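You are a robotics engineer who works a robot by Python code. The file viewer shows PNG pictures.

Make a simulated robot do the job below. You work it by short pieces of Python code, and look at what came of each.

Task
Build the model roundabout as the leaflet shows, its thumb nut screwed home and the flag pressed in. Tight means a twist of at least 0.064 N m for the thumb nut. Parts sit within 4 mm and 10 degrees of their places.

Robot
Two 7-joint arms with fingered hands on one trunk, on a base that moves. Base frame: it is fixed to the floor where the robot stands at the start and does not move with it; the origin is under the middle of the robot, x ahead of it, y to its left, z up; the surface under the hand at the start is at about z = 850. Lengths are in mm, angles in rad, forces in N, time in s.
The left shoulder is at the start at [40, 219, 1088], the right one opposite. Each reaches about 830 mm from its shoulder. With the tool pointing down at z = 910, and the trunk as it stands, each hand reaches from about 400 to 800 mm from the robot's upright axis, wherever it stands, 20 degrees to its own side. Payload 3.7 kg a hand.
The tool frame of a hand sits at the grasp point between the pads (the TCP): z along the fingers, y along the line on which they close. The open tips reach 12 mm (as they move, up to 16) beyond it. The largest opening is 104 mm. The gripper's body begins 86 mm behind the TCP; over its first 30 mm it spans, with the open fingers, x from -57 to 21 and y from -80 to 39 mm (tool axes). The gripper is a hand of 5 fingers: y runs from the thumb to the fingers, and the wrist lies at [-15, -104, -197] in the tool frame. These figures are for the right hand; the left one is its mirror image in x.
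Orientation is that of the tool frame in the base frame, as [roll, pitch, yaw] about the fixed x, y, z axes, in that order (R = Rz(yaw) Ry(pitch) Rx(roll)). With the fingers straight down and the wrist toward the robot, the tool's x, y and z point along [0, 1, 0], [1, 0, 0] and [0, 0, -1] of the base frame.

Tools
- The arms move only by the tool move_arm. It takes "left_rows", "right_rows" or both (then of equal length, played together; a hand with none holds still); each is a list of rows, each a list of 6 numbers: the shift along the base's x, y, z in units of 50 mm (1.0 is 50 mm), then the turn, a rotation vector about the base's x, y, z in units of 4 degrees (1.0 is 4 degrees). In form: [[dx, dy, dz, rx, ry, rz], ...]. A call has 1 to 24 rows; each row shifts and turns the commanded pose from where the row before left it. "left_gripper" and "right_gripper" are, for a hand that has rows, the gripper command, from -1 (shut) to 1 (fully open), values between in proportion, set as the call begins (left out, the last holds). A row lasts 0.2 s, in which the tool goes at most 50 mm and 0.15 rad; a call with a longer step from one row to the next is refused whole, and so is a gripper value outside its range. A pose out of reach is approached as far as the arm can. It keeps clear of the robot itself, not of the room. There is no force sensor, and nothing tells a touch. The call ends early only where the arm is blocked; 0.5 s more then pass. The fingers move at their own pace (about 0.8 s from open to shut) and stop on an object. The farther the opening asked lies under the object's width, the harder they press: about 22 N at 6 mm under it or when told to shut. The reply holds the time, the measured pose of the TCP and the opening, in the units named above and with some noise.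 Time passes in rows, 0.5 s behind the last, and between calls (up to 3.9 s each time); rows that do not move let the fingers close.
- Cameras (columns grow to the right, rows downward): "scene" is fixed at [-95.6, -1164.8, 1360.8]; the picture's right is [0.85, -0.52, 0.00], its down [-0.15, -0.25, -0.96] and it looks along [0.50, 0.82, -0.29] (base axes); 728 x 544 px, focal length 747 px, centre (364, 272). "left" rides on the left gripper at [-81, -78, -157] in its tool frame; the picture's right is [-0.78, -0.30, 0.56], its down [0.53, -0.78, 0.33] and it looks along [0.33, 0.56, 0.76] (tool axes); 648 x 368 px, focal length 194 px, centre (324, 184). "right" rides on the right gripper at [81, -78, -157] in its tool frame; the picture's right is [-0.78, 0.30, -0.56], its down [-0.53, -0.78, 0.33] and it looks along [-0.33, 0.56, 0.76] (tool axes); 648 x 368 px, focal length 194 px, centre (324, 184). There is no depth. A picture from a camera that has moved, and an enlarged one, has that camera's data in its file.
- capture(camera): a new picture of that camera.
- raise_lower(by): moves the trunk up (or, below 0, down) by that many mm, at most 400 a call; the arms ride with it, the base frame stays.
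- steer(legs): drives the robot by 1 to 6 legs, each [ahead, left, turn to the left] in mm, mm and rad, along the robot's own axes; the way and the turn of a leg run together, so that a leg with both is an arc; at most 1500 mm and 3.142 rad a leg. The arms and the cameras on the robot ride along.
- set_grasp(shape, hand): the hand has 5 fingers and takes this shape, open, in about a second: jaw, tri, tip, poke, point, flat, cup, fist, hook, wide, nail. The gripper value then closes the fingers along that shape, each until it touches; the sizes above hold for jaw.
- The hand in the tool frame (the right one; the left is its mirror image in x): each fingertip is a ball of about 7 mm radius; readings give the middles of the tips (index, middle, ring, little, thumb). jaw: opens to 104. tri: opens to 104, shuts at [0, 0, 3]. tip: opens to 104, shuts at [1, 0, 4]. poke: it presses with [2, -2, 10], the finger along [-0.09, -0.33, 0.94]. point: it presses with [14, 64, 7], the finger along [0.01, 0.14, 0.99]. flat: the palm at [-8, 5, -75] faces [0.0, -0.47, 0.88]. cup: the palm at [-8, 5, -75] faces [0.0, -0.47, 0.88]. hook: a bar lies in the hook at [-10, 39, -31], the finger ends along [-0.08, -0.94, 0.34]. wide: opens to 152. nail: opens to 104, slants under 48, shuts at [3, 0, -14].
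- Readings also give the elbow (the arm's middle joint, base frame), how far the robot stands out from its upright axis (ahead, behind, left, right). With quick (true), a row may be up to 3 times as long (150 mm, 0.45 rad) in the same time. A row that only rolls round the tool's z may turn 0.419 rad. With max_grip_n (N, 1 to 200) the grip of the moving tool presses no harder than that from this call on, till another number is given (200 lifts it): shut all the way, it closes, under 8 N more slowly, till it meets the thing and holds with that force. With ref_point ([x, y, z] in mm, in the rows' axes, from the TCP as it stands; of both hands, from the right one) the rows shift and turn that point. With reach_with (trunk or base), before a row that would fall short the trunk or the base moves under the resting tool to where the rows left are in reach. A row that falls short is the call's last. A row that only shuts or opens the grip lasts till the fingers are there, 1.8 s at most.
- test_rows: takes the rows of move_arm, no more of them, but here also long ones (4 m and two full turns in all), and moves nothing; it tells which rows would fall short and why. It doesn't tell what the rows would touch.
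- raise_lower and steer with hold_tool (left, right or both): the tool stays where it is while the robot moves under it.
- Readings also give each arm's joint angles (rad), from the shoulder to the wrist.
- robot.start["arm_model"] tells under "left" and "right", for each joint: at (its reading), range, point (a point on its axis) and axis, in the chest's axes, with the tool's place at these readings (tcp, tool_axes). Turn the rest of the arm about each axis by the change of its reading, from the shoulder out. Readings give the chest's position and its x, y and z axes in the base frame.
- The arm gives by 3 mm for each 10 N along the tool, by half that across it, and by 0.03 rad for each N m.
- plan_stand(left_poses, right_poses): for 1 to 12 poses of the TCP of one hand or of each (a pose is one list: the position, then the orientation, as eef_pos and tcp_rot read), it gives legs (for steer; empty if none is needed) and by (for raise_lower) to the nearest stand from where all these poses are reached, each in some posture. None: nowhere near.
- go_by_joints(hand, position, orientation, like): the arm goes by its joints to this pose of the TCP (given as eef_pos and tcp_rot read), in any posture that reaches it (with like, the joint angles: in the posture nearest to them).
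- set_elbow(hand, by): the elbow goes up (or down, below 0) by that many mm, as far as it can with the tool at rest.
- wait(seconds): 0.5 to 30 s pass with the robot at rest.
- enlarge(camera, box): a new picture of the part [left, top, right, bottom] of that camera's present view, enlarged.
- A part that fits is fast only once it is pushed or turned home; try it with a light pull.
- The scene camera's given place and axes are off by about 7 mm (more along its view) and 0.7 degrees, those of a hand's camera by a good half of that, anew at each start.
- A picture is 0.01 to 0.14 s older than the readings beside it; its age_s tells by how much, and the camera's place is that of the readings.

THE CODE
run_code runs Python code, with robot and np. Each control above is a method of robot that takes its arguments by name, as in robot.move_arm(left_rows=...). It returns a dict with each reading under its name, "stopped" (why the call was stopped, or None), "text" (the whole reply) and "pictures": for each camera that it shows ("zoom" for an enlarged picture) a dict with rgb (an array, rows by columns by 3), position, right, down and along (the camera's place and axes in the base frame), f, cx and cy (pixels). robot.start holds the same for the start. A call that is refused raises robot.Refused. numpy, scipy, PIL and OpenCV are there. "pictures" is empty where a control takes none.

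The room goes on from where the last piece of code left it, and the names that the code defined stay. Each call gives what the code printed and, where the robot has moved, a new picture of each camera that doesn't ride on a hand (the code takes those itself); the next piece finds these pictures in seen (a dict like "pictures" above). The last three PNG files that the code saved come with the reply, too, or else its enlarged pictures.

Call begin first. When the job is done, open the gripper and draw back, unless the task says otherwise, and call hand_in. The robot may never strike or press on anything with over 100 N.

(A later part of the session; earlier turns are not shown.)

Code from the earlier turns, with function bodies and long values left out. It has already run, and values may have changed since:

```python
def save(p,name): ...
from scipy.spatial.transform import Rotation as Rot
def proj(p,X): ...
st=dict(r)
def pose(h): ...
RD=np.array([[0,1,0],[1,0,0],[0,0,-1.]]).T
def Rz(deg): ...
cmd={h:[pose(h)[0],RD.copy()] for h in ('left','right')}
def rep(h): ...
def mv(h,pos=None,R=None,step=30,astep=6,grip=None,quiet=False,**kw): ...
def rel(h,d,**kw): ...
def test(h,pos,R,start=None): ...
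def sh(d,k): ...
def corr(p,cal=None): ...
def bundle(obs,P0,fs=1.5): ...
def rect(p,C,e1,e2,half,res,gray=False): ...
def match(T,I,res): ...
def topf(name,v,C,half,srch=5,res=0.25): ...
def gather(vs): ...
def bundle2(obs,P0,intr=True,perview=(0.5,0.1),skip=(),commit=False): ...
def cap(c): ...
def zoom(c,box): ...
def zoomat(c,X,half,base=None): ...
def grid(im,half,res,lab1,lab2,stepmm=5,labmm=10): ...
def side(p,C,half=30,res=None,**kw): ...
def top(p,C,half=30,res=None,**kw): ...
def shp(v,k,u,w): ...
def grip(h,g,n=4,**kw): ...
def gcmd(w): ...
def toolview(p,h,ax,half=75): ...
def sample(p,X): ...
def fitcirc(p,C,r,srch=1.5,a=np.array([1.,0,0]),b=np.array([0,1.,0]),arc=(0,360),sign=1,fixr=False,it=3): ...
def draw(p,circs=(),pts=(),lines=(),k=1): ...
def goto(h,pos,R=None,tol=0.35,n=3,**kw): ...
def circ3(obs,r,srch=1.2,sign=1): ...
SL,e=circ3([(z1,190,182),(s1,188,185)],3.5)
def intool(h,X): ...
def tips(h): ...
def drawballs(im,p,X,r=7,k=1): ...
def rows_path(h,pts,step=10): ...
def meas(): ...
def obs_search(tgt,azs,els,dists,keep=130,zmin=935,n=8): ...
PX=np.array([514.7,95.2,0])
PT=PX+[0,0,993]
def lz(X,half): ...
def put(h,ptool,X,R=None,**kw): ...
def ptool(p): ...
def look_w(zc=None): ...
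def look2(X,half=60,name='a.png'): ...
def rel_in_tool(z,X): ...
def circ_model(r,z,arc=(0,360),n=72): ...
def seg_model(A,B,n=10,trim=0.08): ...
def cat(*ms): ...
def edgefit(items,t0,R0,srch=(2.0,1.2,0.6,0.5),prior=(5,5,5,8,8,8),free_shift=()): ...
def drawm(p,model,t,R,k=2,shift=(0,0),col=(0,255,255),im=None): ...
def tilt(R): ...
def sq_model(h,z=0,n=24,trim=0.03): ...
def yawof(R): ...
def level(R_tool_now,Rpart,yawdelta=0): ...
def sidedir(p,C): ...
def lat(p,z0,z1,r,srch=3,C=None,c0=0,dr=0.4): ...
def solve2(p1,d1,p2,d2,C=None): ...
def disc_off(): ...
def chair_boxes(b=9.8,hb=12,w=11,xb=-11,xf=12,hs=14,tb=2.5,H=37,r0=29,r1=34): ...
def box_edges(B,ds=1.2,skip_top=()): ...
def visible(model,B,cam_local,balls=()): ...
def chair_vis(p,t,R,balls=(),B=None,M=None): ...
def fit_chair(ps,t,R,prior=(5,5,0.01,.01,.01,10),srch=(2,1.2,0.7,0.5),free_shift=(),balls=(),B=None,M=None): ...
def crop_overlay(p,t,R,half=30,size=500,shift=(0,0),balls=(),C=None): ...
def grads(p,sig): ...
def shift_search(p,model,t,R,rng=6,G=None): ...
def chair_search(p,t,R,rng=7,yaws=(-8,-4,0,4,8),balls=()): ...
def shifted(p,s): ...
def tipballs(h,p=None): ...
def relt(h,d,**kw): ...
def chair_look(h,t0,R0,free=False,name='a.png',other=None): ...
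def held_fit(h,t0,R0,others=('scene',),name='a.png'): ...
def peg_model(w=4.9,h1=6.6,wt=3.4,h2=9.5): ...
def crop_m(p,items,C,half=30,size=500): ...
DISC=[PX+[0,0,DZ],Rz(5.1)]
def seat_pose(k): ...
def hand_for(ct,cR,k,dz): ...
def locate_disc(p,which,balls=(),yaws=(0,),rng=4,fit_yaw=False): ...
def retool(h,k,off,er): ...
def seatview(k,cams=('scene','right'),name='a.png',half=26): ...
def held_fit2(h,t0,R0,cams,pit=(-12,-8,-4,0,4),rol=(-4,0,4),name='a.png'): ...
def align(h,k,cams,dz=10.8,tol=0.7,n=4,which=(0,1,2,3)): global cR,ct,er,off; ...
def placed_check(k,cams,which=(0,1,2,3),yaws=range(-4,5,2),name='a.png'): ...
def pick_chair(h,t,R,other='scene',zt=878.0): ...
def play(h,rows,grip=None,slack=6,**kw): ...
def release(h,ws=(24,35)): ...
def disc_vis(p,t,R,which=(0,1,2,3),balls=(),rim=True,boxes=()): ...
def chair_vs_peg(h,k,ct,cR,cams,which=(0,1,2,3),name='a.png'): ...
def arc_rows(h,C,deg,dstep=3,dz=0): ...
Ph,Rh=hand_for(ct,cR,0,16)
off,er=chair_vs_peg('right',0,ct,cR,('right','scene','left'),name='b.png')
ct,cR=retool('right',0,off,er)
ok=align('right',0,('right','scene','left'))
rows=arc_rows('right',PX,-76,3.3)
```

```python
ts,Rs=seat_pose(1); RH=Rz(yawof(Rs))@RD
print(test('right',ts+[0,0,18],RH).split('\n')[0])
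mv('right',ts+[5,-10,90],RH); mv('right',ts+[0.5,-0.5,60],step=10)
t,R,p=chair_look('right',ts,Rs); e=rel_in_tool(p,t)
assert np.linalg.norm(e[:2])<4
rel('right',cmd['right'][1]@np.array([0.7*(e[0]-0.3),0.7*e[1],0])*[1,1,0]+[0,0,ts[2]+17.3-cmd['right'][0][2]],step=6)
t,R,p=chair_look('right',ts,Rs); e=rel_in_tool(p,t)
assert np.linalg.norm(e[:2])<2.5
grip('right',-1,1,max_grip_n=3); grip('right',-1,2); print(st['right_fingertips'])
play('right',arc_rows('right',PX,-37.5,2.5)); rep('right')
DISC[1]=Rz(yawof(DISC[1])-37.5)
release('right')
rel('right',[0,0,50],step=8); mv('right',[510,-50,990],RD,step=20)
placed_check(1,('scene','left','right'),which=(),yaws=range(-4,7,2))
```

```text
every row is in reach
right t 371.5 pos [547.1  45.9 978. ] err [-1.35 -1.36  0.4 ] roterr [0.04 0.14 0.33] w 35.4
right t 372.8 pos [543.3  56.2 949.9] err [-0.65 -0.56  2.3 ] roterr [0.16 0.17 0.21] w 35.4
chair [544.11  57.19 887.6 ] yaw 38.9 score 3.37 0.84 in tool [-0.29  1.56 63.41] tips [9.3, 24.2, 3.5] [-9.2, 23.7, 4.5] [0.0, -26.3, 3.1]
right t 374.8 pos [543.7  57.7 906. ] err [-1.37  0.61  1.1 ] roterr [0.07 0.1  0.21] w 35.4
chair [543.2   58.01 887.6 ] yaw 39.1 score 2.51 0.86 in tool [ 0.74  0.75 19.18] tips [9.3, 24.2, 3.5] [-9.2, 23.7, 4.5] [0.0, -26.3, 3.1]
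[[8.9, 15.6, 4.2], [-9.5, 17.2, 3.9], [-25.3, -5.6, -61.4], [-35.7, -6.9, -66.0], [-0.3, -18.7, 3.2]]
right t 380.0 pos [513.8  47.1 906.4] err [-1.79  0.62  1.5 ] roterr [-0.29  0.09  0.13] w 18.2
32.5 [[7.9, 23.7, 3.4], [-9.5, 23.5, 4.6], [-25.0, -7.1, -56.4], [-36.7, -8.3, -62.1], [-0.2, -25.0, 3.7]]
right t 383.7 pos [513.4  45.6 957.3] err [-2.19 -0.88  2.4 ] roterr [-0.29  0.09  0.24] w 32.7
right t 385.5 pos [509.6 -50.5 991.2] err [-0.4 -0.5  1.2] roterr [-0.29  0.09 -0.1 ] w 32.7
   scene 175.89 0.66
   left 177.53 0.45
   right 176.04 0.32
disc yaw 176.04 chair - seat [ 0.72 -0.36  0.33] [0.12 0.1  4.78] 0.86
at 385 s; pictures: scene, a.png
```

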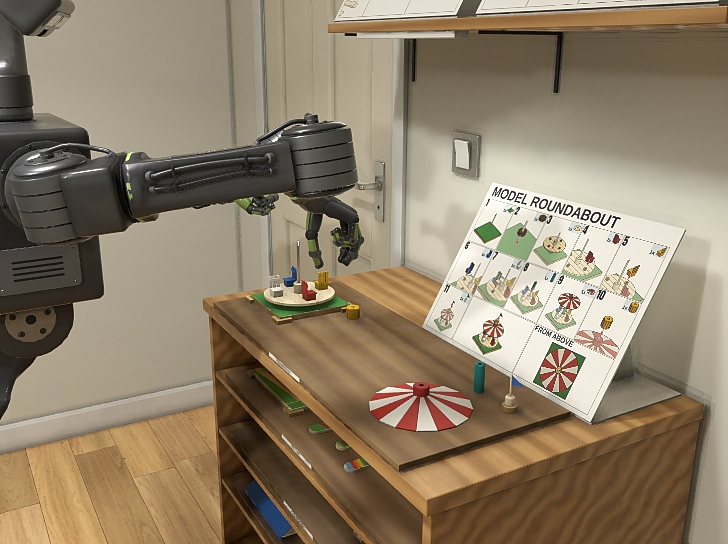

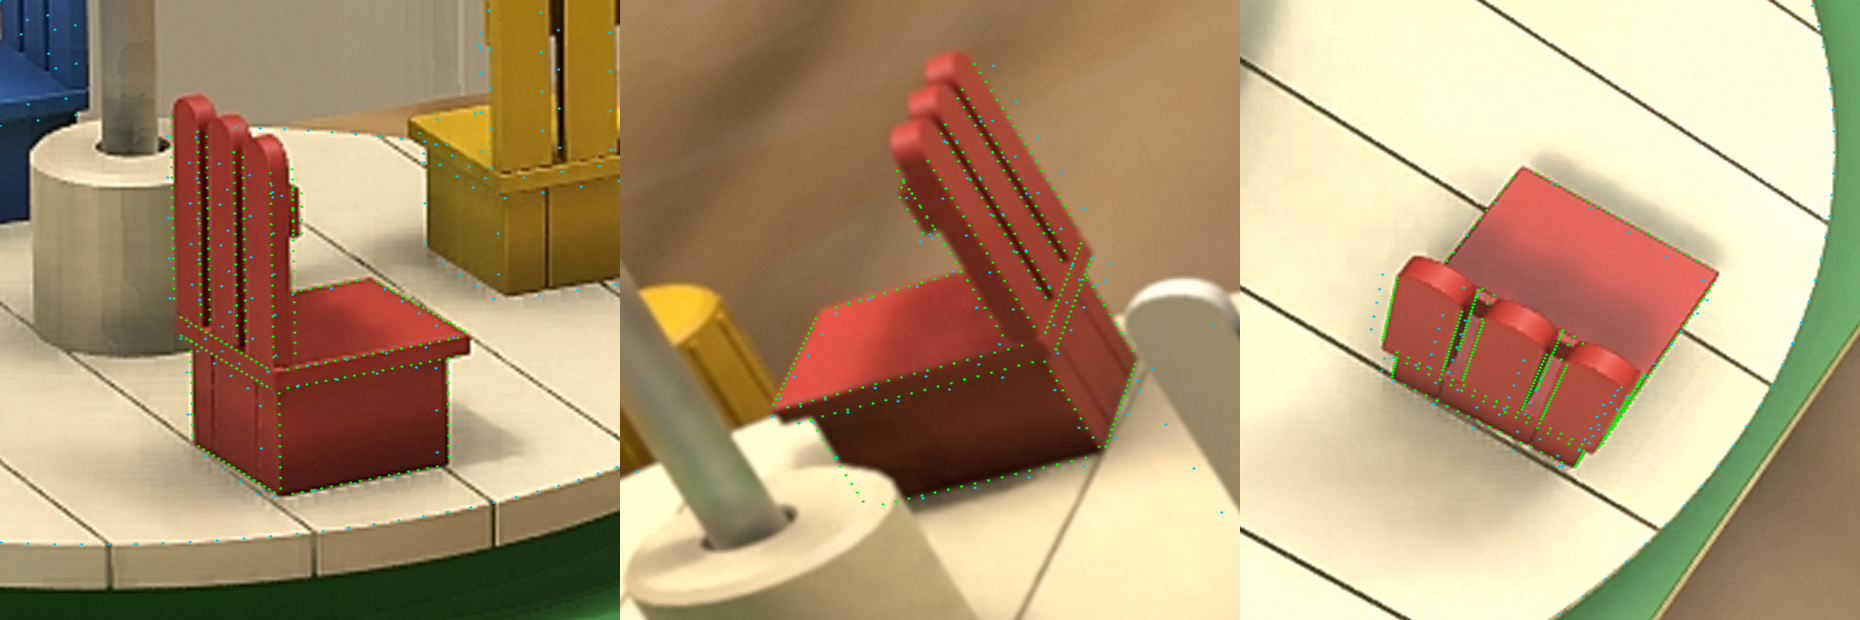

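```python
RH=Rz(-10)@RD
print(test('right',[SL[0],SL[1],902],RH).split('\n')[0])
grip('right',gcmd(30),1,max_grip_n=5)
mv('right',[SL[0],SL[1],985],RH); mv('right',[SL[0],SL[1],935],step=15); print(st['right_joint angles'],st['right_fingertips'])
def cyl_look(C,r_out,name='a.png',srch=2):
    z=zoomat('right',C,35); C2,r,inl=fitcirc(z,C,3.55,srch,fixr=True); C3,r3,inl3=fitcirc(z,C2,r_out,0.8,sign=0,fixr=True)
    e=rel_in_tool(z,C2); print('top',C2,round(inl,2),'outer',C3,round(inl3,2),'in tool',e)
    im=drawballs(draw(z,[(C2,3.55),(C3,r_out)],k=2),z,[b[0] for b in tipballs('right',z)],k=2); save({'rgb':im},name); return C2,e,inl
C,e,inl=cyl_look(SL,7)
```

```text
every row is in reach
right t 389.6 pos [ 572.1 -389.5  987.8] err [-0.83  1.66  2.8 ] roterr [ 0.1  -0.11  0.04] w 29.9
right t 390.8 pos [ 570.8 -390.9  937.9] err [-2.13  0.26  2.9 ] roterr [ 0.21 -0.13  0.04] w 29.9
[1.613, 1.121, -1.777, 1.578, -2.018, 0.906, -2.318] [[8.3, 22.1, 4.1], [-8.4, 20.9, 3.5], [-25.0, -6.6, -55.5], [-36.7, -8.3, -62.1], [-0.4, -22.6, 2.2]]
top [ 572.02 -390.47  905.12] 0.99 outer [ 572.29 -391.08  905.12] 0.44 in tool [ 0.53  0.72 31.29]
at 391 s; pictures: scene, a.png
```

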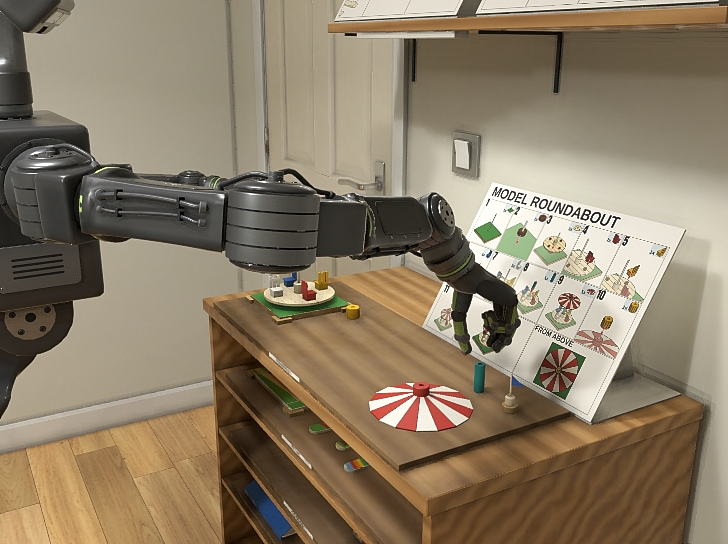

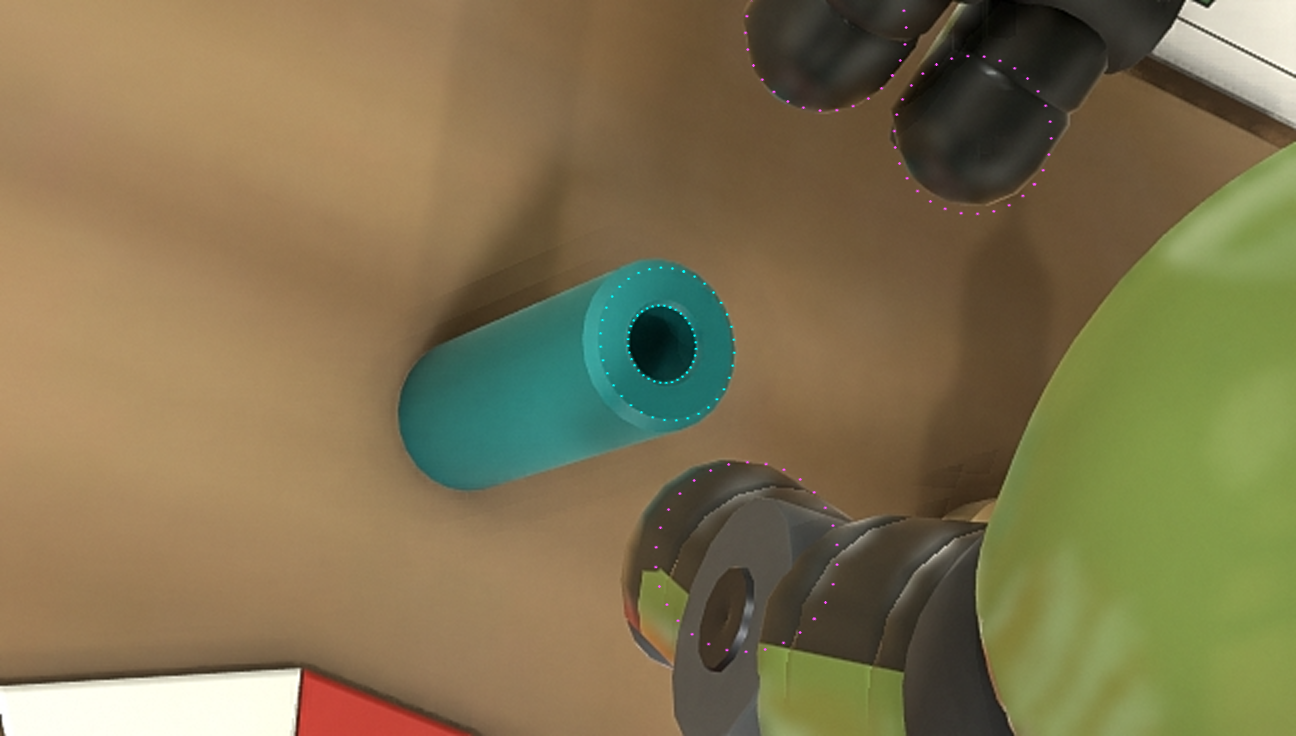

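```python
def descend_to(C,e,ztool,ytgt=1.5,g=0.7,step=6):
    d=cmd['right'][1]@np.array([g*e[0],g*(e[1]-ytgt),0])*[1,1,0]+[0,0,-(e[2]-ztool)]
    rel('right',d,step=step)
descend_to(C,e,-3); C,e,inl=cyl_look(SL,7)
for i in range(3):
    if abs(e[0])<1.0 and abs(e[1]-1.5)<1.2 and abs(e[2]+3)<1.8: break
    descend_to(C,e,-3,g=0.6); C,e,inl=cyl_look(SL,7)
grip('right',-1,1,max_grip_n=5); grip('right',-1,3); print(st['right_grip_width'],st['right_fingertips'])
rel('right',[0,0,32],step=8)
z=zoomat('right',pose('right')[0]-[0,0,15],40); s=zoomat('scene',pose('right')[0]-[0,0,15],40)
save(z,'b.png'); save({'rgb':side(s,pose('right')[0]-[0,0,15],35)},'c.png')
```

```text
right t 392.4 pos [ 571.4 -391.2  903.6] err [-1.06 -0.5   2.89] roterr [ 0.11 -0.04  0.04] w 29.9
top [ 572.72 -390.54  905.12] 0.91 outer [ 572.96 -391.01  905.12] 0.59 in tool [ 1.17  1.53 -1.81]
right t 393.0 pos [ 571.5 -389.6  901.7] err [-1.1   0.42  2.18] roterr [ 0.11 -0.04  0.04] w 29.9
top [ 572.81 -392.57  905.12] 0.89 outer [ 573.02 -393.05  905.12] 0.62 in tool [-0.22  1.71 -3.43]
6.6 [[8.4, 11.2, 4.5], [-8.1, 12.3, 4.3], [-25.7, -4.9, -62.3], [-36.9, -6.5, -68.5], [-0.1, -11.5, 2.0]]
right t 396.7 pos [ 572.1 -390.   934.9] err [-0.5   0.02  3.38] roterr [ 0.11 -0.04  0.04] w 6.6
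at 397 s; pictures: scene, a.png, b.png, c.png
```

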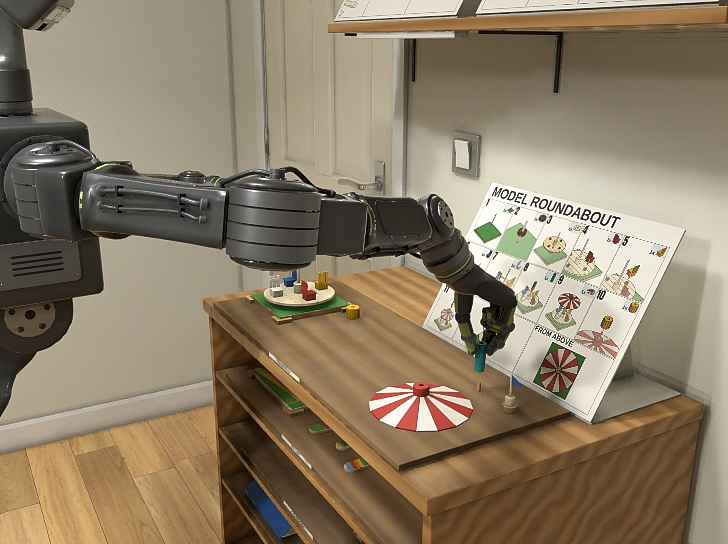

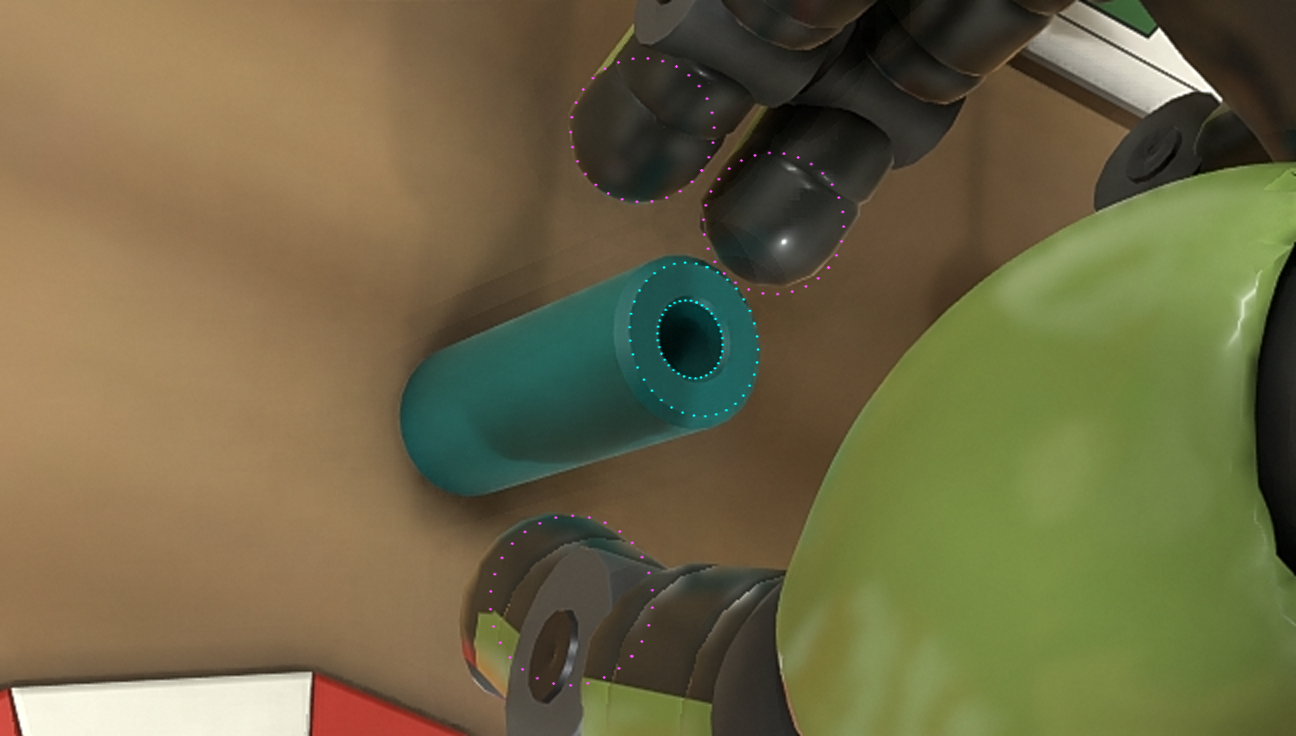

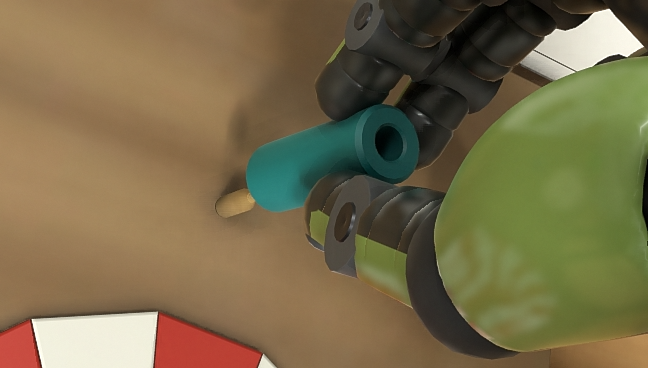

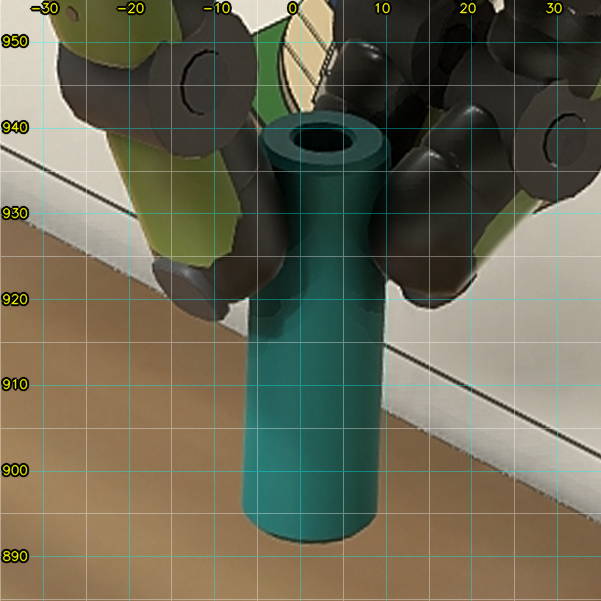

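```python
Ct,e=circ3([(z,389,143),(s,*proj(s,pose('right')[0]+sidedir(s,pose('right')[0])*2.6+[0,0,3.8]))],3.55); Stop=intool('right',Ct); print(Ct,e,Stop)
rel('right',[0,0,120],step=25)
put('right',Stop,PT+[0,0,45+20],RD,step=25)
put('right',Stop,PT+[0,0,45+6],RD,step=5); print(st['right_joint angles'])
def tube_off(zb,r,h1,h2,zp=(968,982),name='a.png',half=32):
    l=zoomat('left',PT+[0,0,5],45); s=zoomat('scene',PT+[0,0,5],40); o1=[];o2=[]
    for p in (l,s):
        a=lat(p,*zp,3,srch=5); b=lat(p,zb+h1[0],zb+h1[1],r,c0=a[0],srch=5); c=lat(p,zb+h2[0],zb+h2[1],r,c0=b[0],srch=3); o1.append(b[0]-a[0]); o2.append(c[0]-a[0]); print('  ',p['cam'],'post',np.array(a),'low',np.array(b),'high',np.array(c))
    e1=solve2(l,o1[0],s,o1[1]); e2=solve2(l,o2[0],s,o2[1]); sl=(e2-e1)/(np.mean(h2)-np.mean(h1)); e0=e1-sl*np.mean(h1)
    print('bottom offset',e0,'lean deg (top towards x,y)',np.degrees(sl),'bottom z',round(zb,1))
    save({'rgb':np.hstack([side(l,PT+[0,0,8],half),side(s,PT+[0,0,8],half)])},name); return e0,sl
def zbot(): p,R=pose('right'); return (p+R@Stop)[2]-45
e0,sl=tube_off(zbot(),8,(3,9),(20,26))
```

```text
right [ 573.87 -390.57  938.  ] 3.37 0.9
    scene [ 574.99 -390.59  938.  ] 3.41 0.77
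[ 574.29 -390.86  938.  ] [0.43, 0.43] [-0.47  2.31 -3.1 ]
right t 398.3 pos [ 570.9 -389.6 1053. ] err [-1.7   0.42  1.48] roterr [0.14 0.13 0.04] w 6.6
right t 403.3 pos [ 510.9   96.2 1056.5] err [-1.49  0.53  1.6 ] roterr [0.11 0.21 0.13] w 6.1
right t 404.3 pos [ 513.1   97.2 1042. ] err [0.71 1.53 1.1 ] roterr [0.11 0.21 0.13] w 6.2
[1.789, 0.031, -1.655, 1.496, -1.991, 1.449, -1.634]
   left post [-0.05  2.95] low [-0.5  7.9] high [-0.3  7.9]
   scene post [0.75 2.85] low [-0.25  7.9 ] high [-0.3   7.95]
bottom offset [-0.23  1.76] lean deg (top towards x,y) [-0.47 -0.59] bottom z 1000.1
at 404 s; pictures: scene, a.png
```

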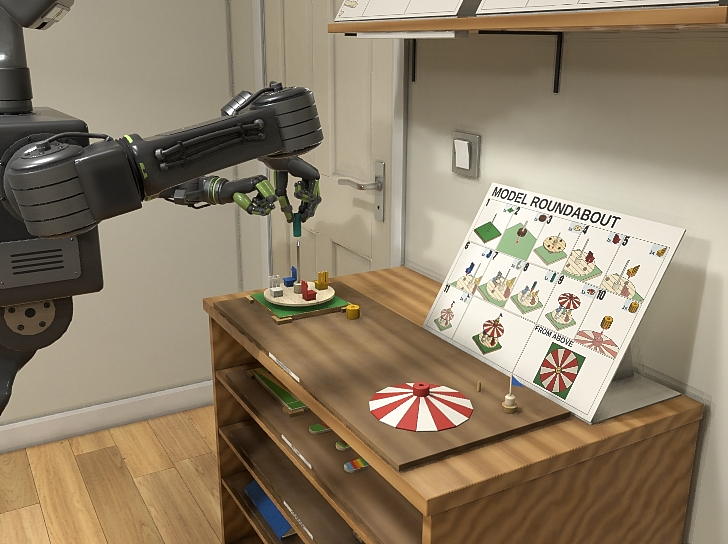

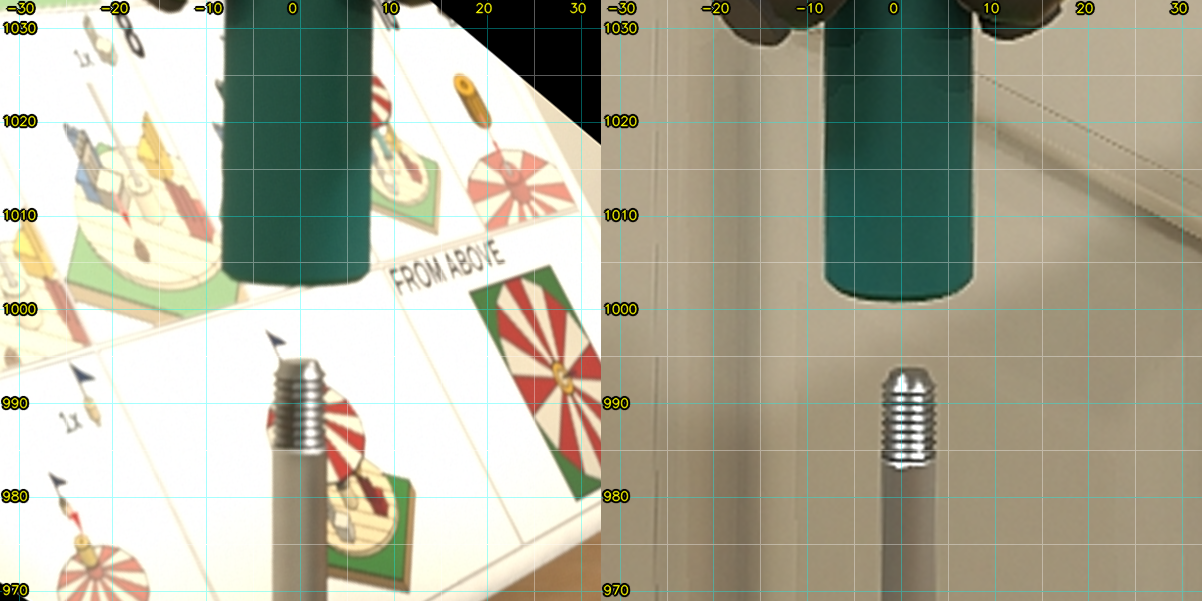

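```python
def servo(meas,first_dz,tol=0.9,n=4):
    e0,sl=meas_last
    for i in range(n):
        g=0.75 if np.linalg.norm(e0)>1.5 else 0.55
        rel('right',[-g*e0[0],-g*e0[1],first_dz if i==0 else 0.3*(-1)**i],step=2.5,quiet=True); e0,sl=meas()
        if np.linalg.norm(e0)<tol: return True
    return False
meas_last=(e0,sl)
ok=servo(lambda:tube_off(zbot()+2,8,(3,9),(20,26)),-7); print(ok)
if ok:
    rel('right',[0,0,-14],step=1.5); print(st['right_fingertips'])
    l=zoomat('left',PT+[0,0,15],50); s=zoomat('scene',PT+[0,0,15],40); save({'rgb':np.hstack([side(l,PT+[0,0,12],36),side(s,PT+[0,0,12],36)])},'b.png')
```

```text
left post [-0.05  2.95] low [0.85 7.85] high [1.1  7.85]
   scene post [0.75 2.85] low [-0.05  7.9 ] high [-0.1   7.95]
bottom offset [-0.88 -0.02] lean deg (top towards x,y) [-0.57 -0.78] bottom z 997.3
True
right t 407.6 pos [ 510.4   95.8 1023.2] err [-2.17  1.45  3.3 ] roterr [0.11 0.21 0.13] w 6.3
[[8.4, 12.7, 4.0], [-9.5, 10.4, 4.1], [-25.7, -4.9, -62.3], [-36.7, -6.2, -68.7], [0.1, -10.5, 4.0]]
at 408 s; pictures: scene, a.png, b.png
```

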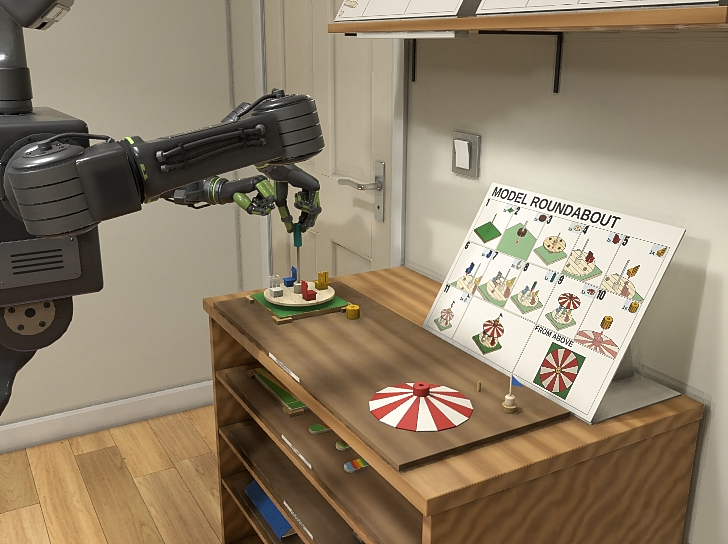

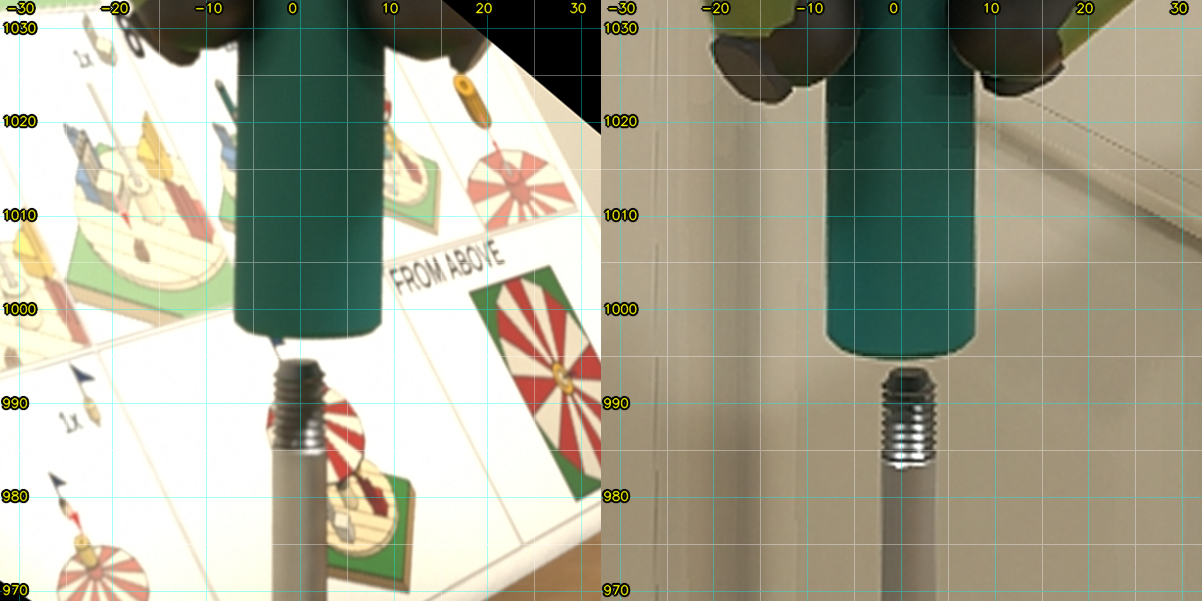

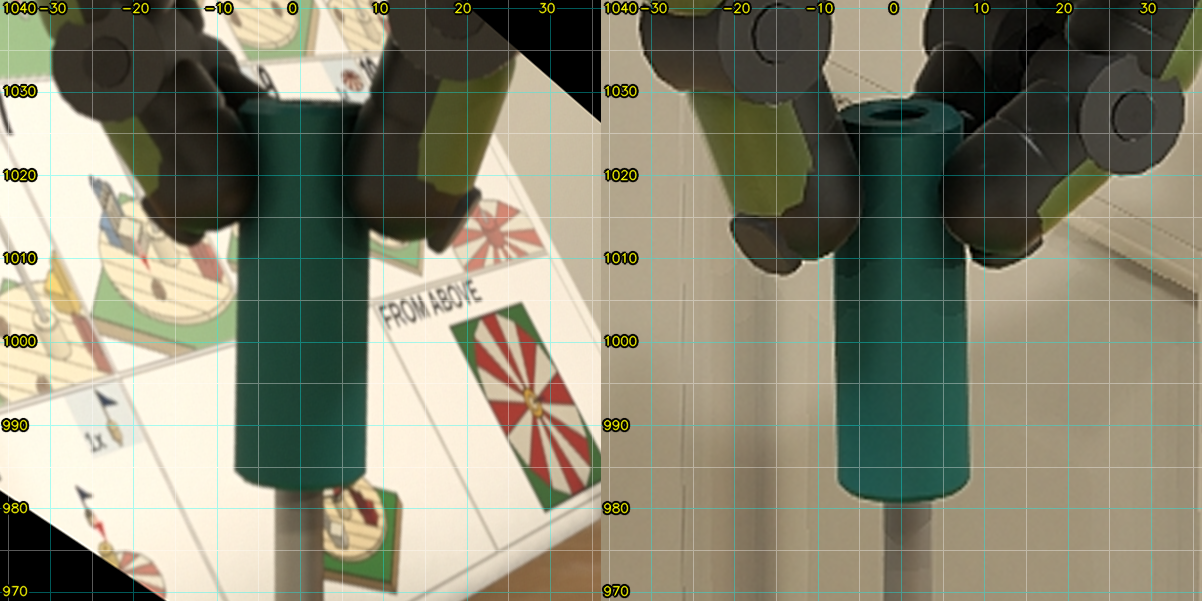

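```python
rel('right',[0.6,0,-36],step=4); print(st['right_fingertips'])
rel('right',[0,0,-37],step=4); print(st['right_fingertips'])
def two(C,half,name='a.png'):
    l=zoomat('left',C,half*1.3); s=zoomat('scene',C,half*1.1); save({'rgb':np.hstack([side(l,C,half),side(s,C,half)])},name)
two(PX+[0,0,935],45,'a.png')
release('right',(16,28))
rel('right',[0,0,70],step=12); mv('right',[500,-60,1020],step=25)
two(PX+[0,0,935],45,'b.png')
```

```text
right t 410.1 pos [511.5  96.  986.9] err [-1.67  1.65  3.  ] roterr [0.11 0.21 0.13] w 6.4
[[8.4, 12.7, 4.0], [-9.5, 10.4, 4.1], [-25.7, -4.9, -62.3], [-36.7, -6.2, -68.7], [-0.2, -11.3, 3.2]]
right t 412.6 pos [512.2  96.7 950.6] err [-0.97  2.35  3.7 ] roterr [0.11 0.21 0.13] w 6.5
[[8.8, 10.8, 4.5], [-9.5, 10.4, 4.1], [-24.8, -4.4, -62.6], [-36.6, -6.3, -68.1], [-1.5, -10.7, 3.5]]
27.4 [[9.5, 21.2, 4.0], [-8.3, 21.0, 4.6], [-25.4, -6.6, -54.5], [-36.0, -8.4, -62.0], [0.2, -22.1, 2.8]]
right t 416.1 pos [ 511.9   96.4 1021.6] err [-1.27  2.05  4.7 ] roterr [-0.    0.21  0.13] w 27.5
right t 418.0 pos [ 499.3  -58.2 1022.1] err [-0.7  1.8  2.1] roterr [0.11 0.15 0.18] w 27.5
at 418 s; pictures: scene, a.png, b.png
```

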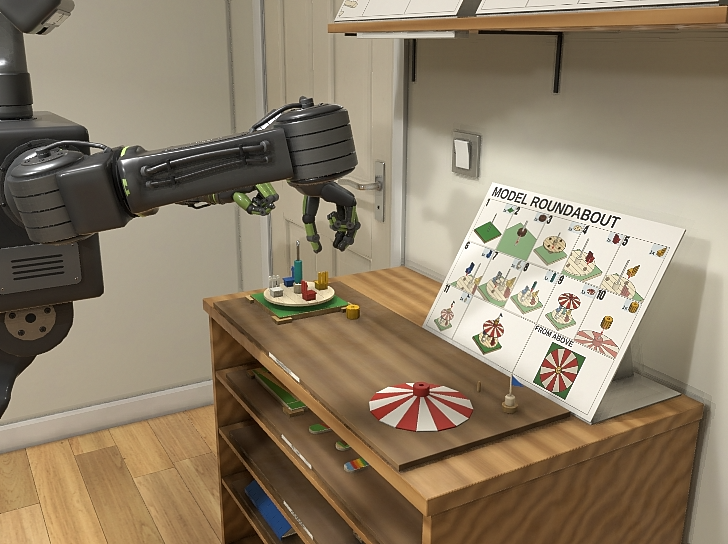

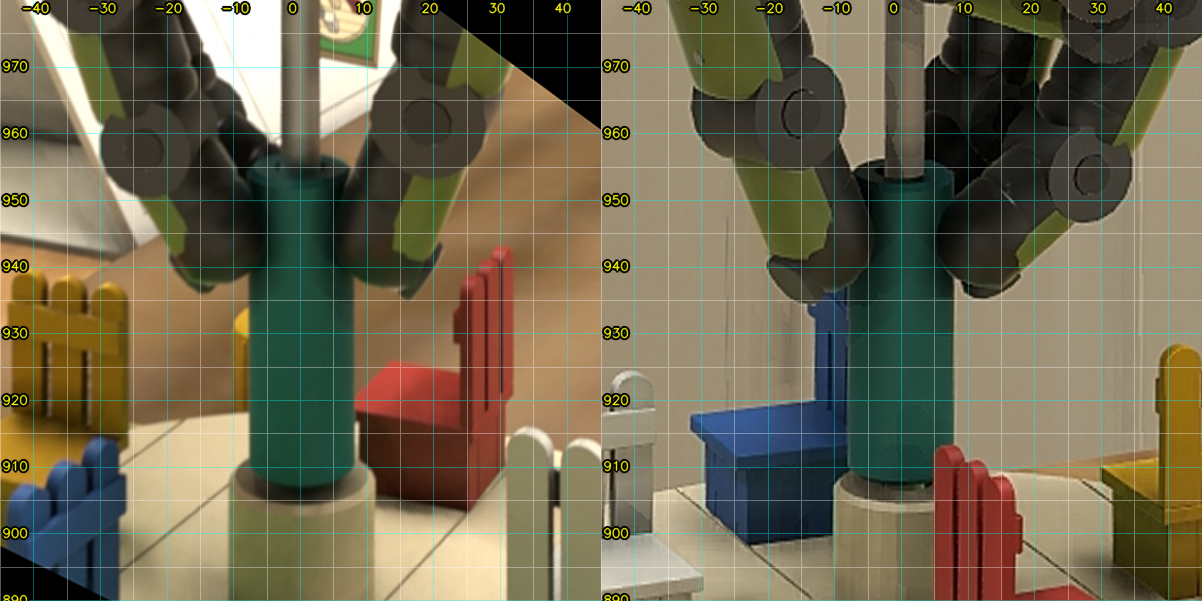

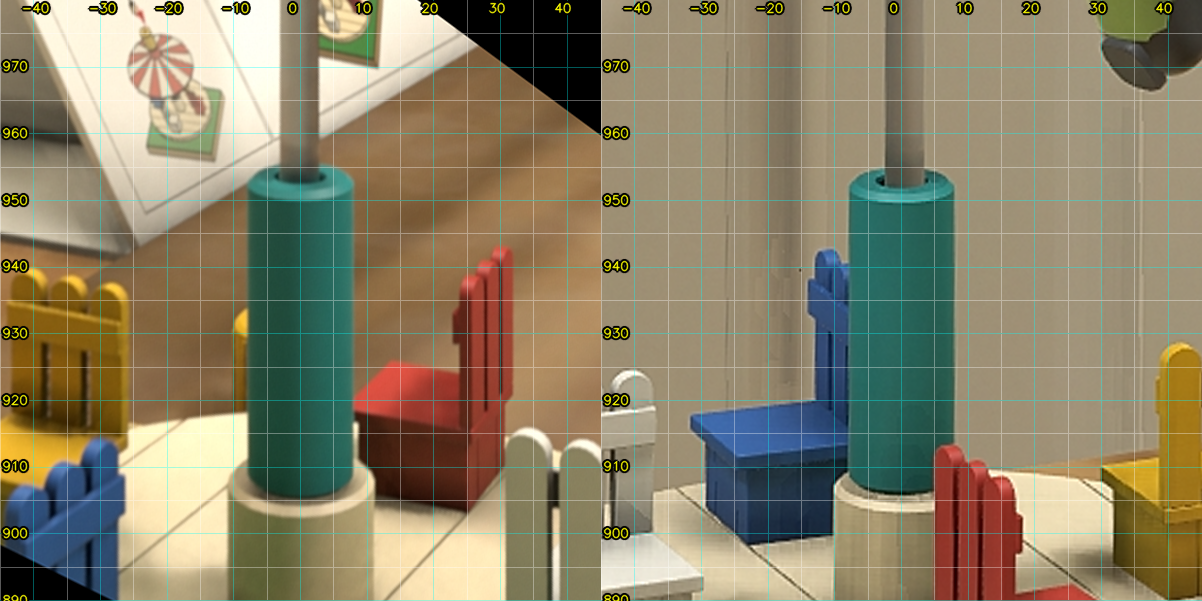

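```python
cmd['right'][0]=cmd['right'][0]+np.array([-1,1.2,2.5])
RF=np.array([469.2,-386.8,894.2])
grip('right',gcmd(38),1)
mv('right',[RF[0]+40,RF[1]-30,985],Rz(-10)@RD); print(st['right_joint angles'])
z=zoomat('right',RF-[0,0,20],85); C,r,inl=fitcirc(z,RF,3.55,2.5,fixr=True); print(C,inl)
def roof_yaw(p,top_,radii=(35,45,55,65),arc=(0,360)):
    th=np.radians(np.arange(arc[0],arc[1],0.5)); acc=0
    for r in radii:
        X=np.array(top_)+np.c_[r*np.cos(th),r*np.sin(th),0*th-(12.7+(r-12)*0.31)]
        S=sample(p,X); red=(S[:,0]-S[:,1])/(S[:,0]+S[:,1]+1); white=(red<0.12)&(S.sum(1)>300)&(S[:,1]<=S[:,0]+10); isred=red>0.3
        acc=acc+np.sum((isred*1.0-white*1.0)*np.exp(8j*th))
    return np.degrees(np.angle(acc))/8,abs(acc)/(len(th)*len(radii))/0.637
print(roof_yaw(z,C)); s=zoomat('scene',RF-[0,0,20],85); print(roof_yaw(s,RF))
save({'rgb':top(z,[C[0],C[1],866],85,res=0.2)},'a.png'); save({'rgb':side(s,RF-[0,0,15],(85,45),res=0.14)},'b.png')
```

```text
right t 421.6 pos [ 510.1 -416.7  985.1] err [0.9 0.1 0.1] roterr [-0.01  0.27  0.16] w 37.3
[1.763, 1.337, -1.782, 1.792, -1.955, 1.03, -2.395]
[ 469.3  -387.25  894.2 ] 0.9444444444444444
(np.float64(-6.18358146606607), np.float64(0.9986598573258866))
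(np.float64(-5.540492883524609), np.float64(0.8891490652440995))
at 422 s; pictures: scene, a.png, b.png
```

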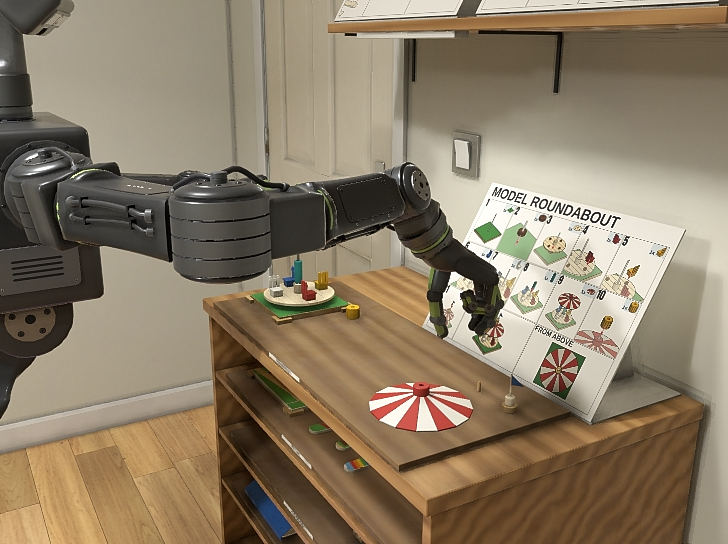

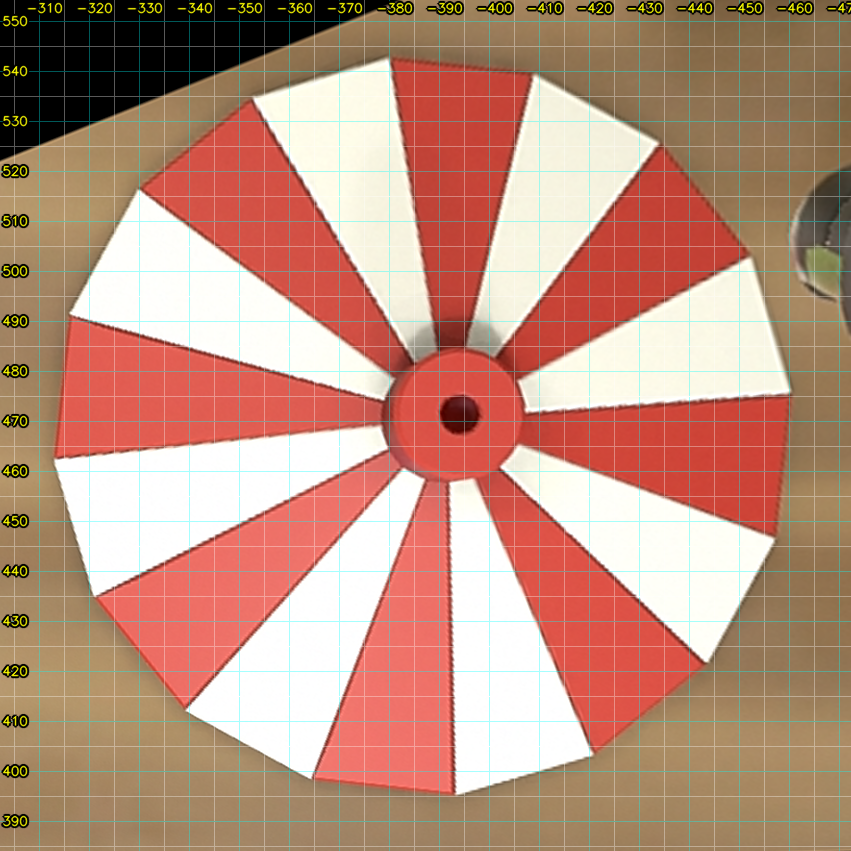

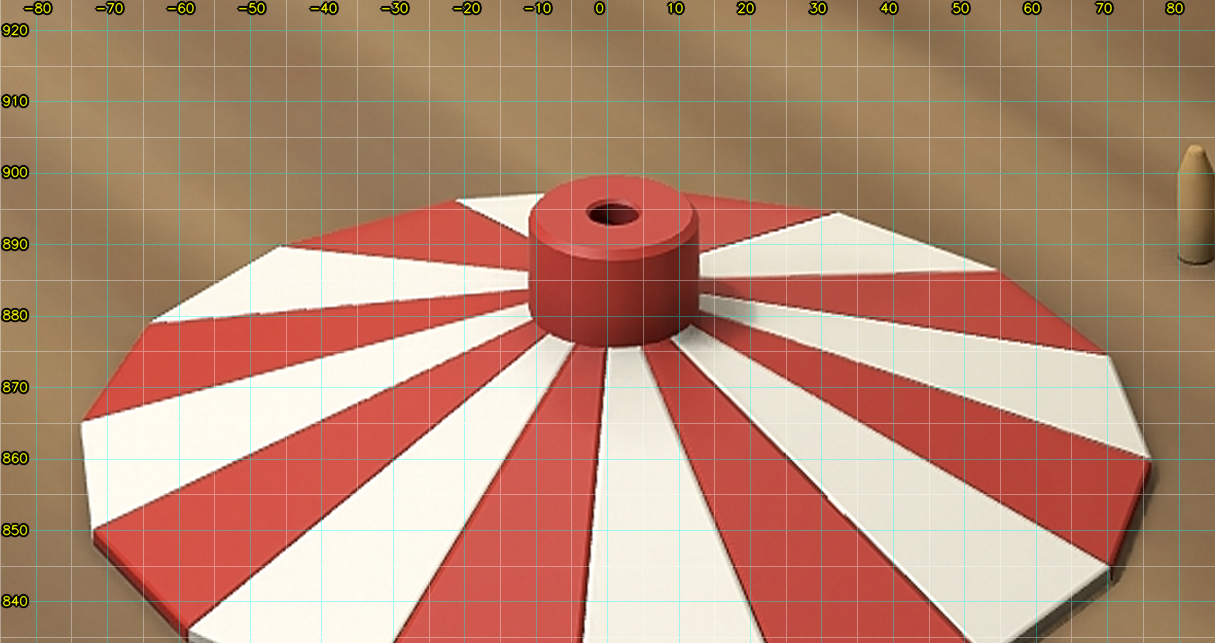

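```python
mv('right',[RF[0]-0.7,RF[1],925],Rz(-6)@RD,step=20)
C,e,inl=cyl_look(RF,11); assert inl>0.6
descend_to(C,e,-0.5,ytgt=1.0); C,e,inl=cyl_look(RF,11)
for i in range(3):
    if abs(e[0])<1.0 and abs(e[1]-1.0)<1.2 and abs(e[2]+0.5)<1.2: break
    descend_to(C,e,-0.5,ytgt=1.0,g=0.6); C,e,inl=cyl_look(RF,11)
grip('right',-1,1,max_grip_n=8); grip('right',-1,3); print(st['right_grip_width'],st['right_fingertips'])
rel('right',[0,0,40],step=8)
z=zoomat('right',pose('right')[0]-[0,0,15],80); s=zoomat('scene',pose('right')[0]-[0,0,15],80)
def roof_model(arc=(0,360),stripes=True):
    ms=[]
    for k in range(16):
        a0,a1=22.5*k-11.25,22.5*k+11.25; mid=(22.5*k-arc[0])%360
        if mid>arc[1]-arc[0]: continue
        A=Rz(a0)@[75,0,-32]; B=Rz(a1)@[75,0,-32]; ms.append(seg_model(A,B,6,0.1))
        if stripes: ms.append(seg_model(Rz(a0)@[35,0,-12.7-23*0.3063],A,8,0.05))
    return cat(*ms)
p,Rt=ptool(z); mz=cat(roof_model((30,200)),circ_model(3.55,0,n=24)); ms=cat(roof_model((-170,10)),circ_model(3.55,0,n=12))
t0=p+[1,0,0.5]; R0_=Rz(-6.2)
t,Rr_,q,shf=edgefit([(z,mz),(s,ms)],t0,R0_,srch=(3,2,1,0.6),prior=(5,5,1.5,8,8,8),free_shift=(1,)); print(t,tilt(Rr_),yawof(Rr_),q,rel_in_tool(z,t),shf)
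save({'rgb':drawm(z,mz,t,Rr_)},'b.png'); save({'rgb':drawm(s,ms,t,Rr_,shift=shf[1])},'c.png')
```

```text
right t 423.4 pos [ 470.  -386.5  923.8] err [ 1.5  0.3 -1.2] roterr [ 0.02  0.15 -0.  ] w 37.3
top [ 471.85 -387.25  894.2 ] 1.0 outer [ 472.06 -387.99  894.2 ] 0.39 in tool [ 0.47  0.26 31.24]
right t 425.0 pos [ 468.9 -386.2  893.7] err [0.88 0.22 0.44] roterr [ 0.02  0.15 -0.12] w 37.3
top [ 467.73 -385.25  894.2 ] 0.79 outer [ 468.07 -385.76  894.2 ] 0.63 in tool [ 0.38 -0.1  -1.2 ]
16.8 [[8.9, 12.8, 3.3], [-8.7, 13.4, 4.6], [-25.7, -6.4, -64.3], [-35.9, -6.3, -69.2], [0.2, -18.0, 3.3]]
right t 428.8 pos [ 467.4 -386.3  934.3] err [-0.62  0.12  1.04] roterr [ 0.02  0.15 -0.  ] w 16.6
[ 468.01 -385.99  934.79] [2.67 0.25] -5.988645234073505 0.8455284552845529 [-0.22 -0.76 -0.08] [[0.   0.  ]
 [1.71 4.68]]
at 429 s; pictures: scene, a.png, b.png, c.png
```

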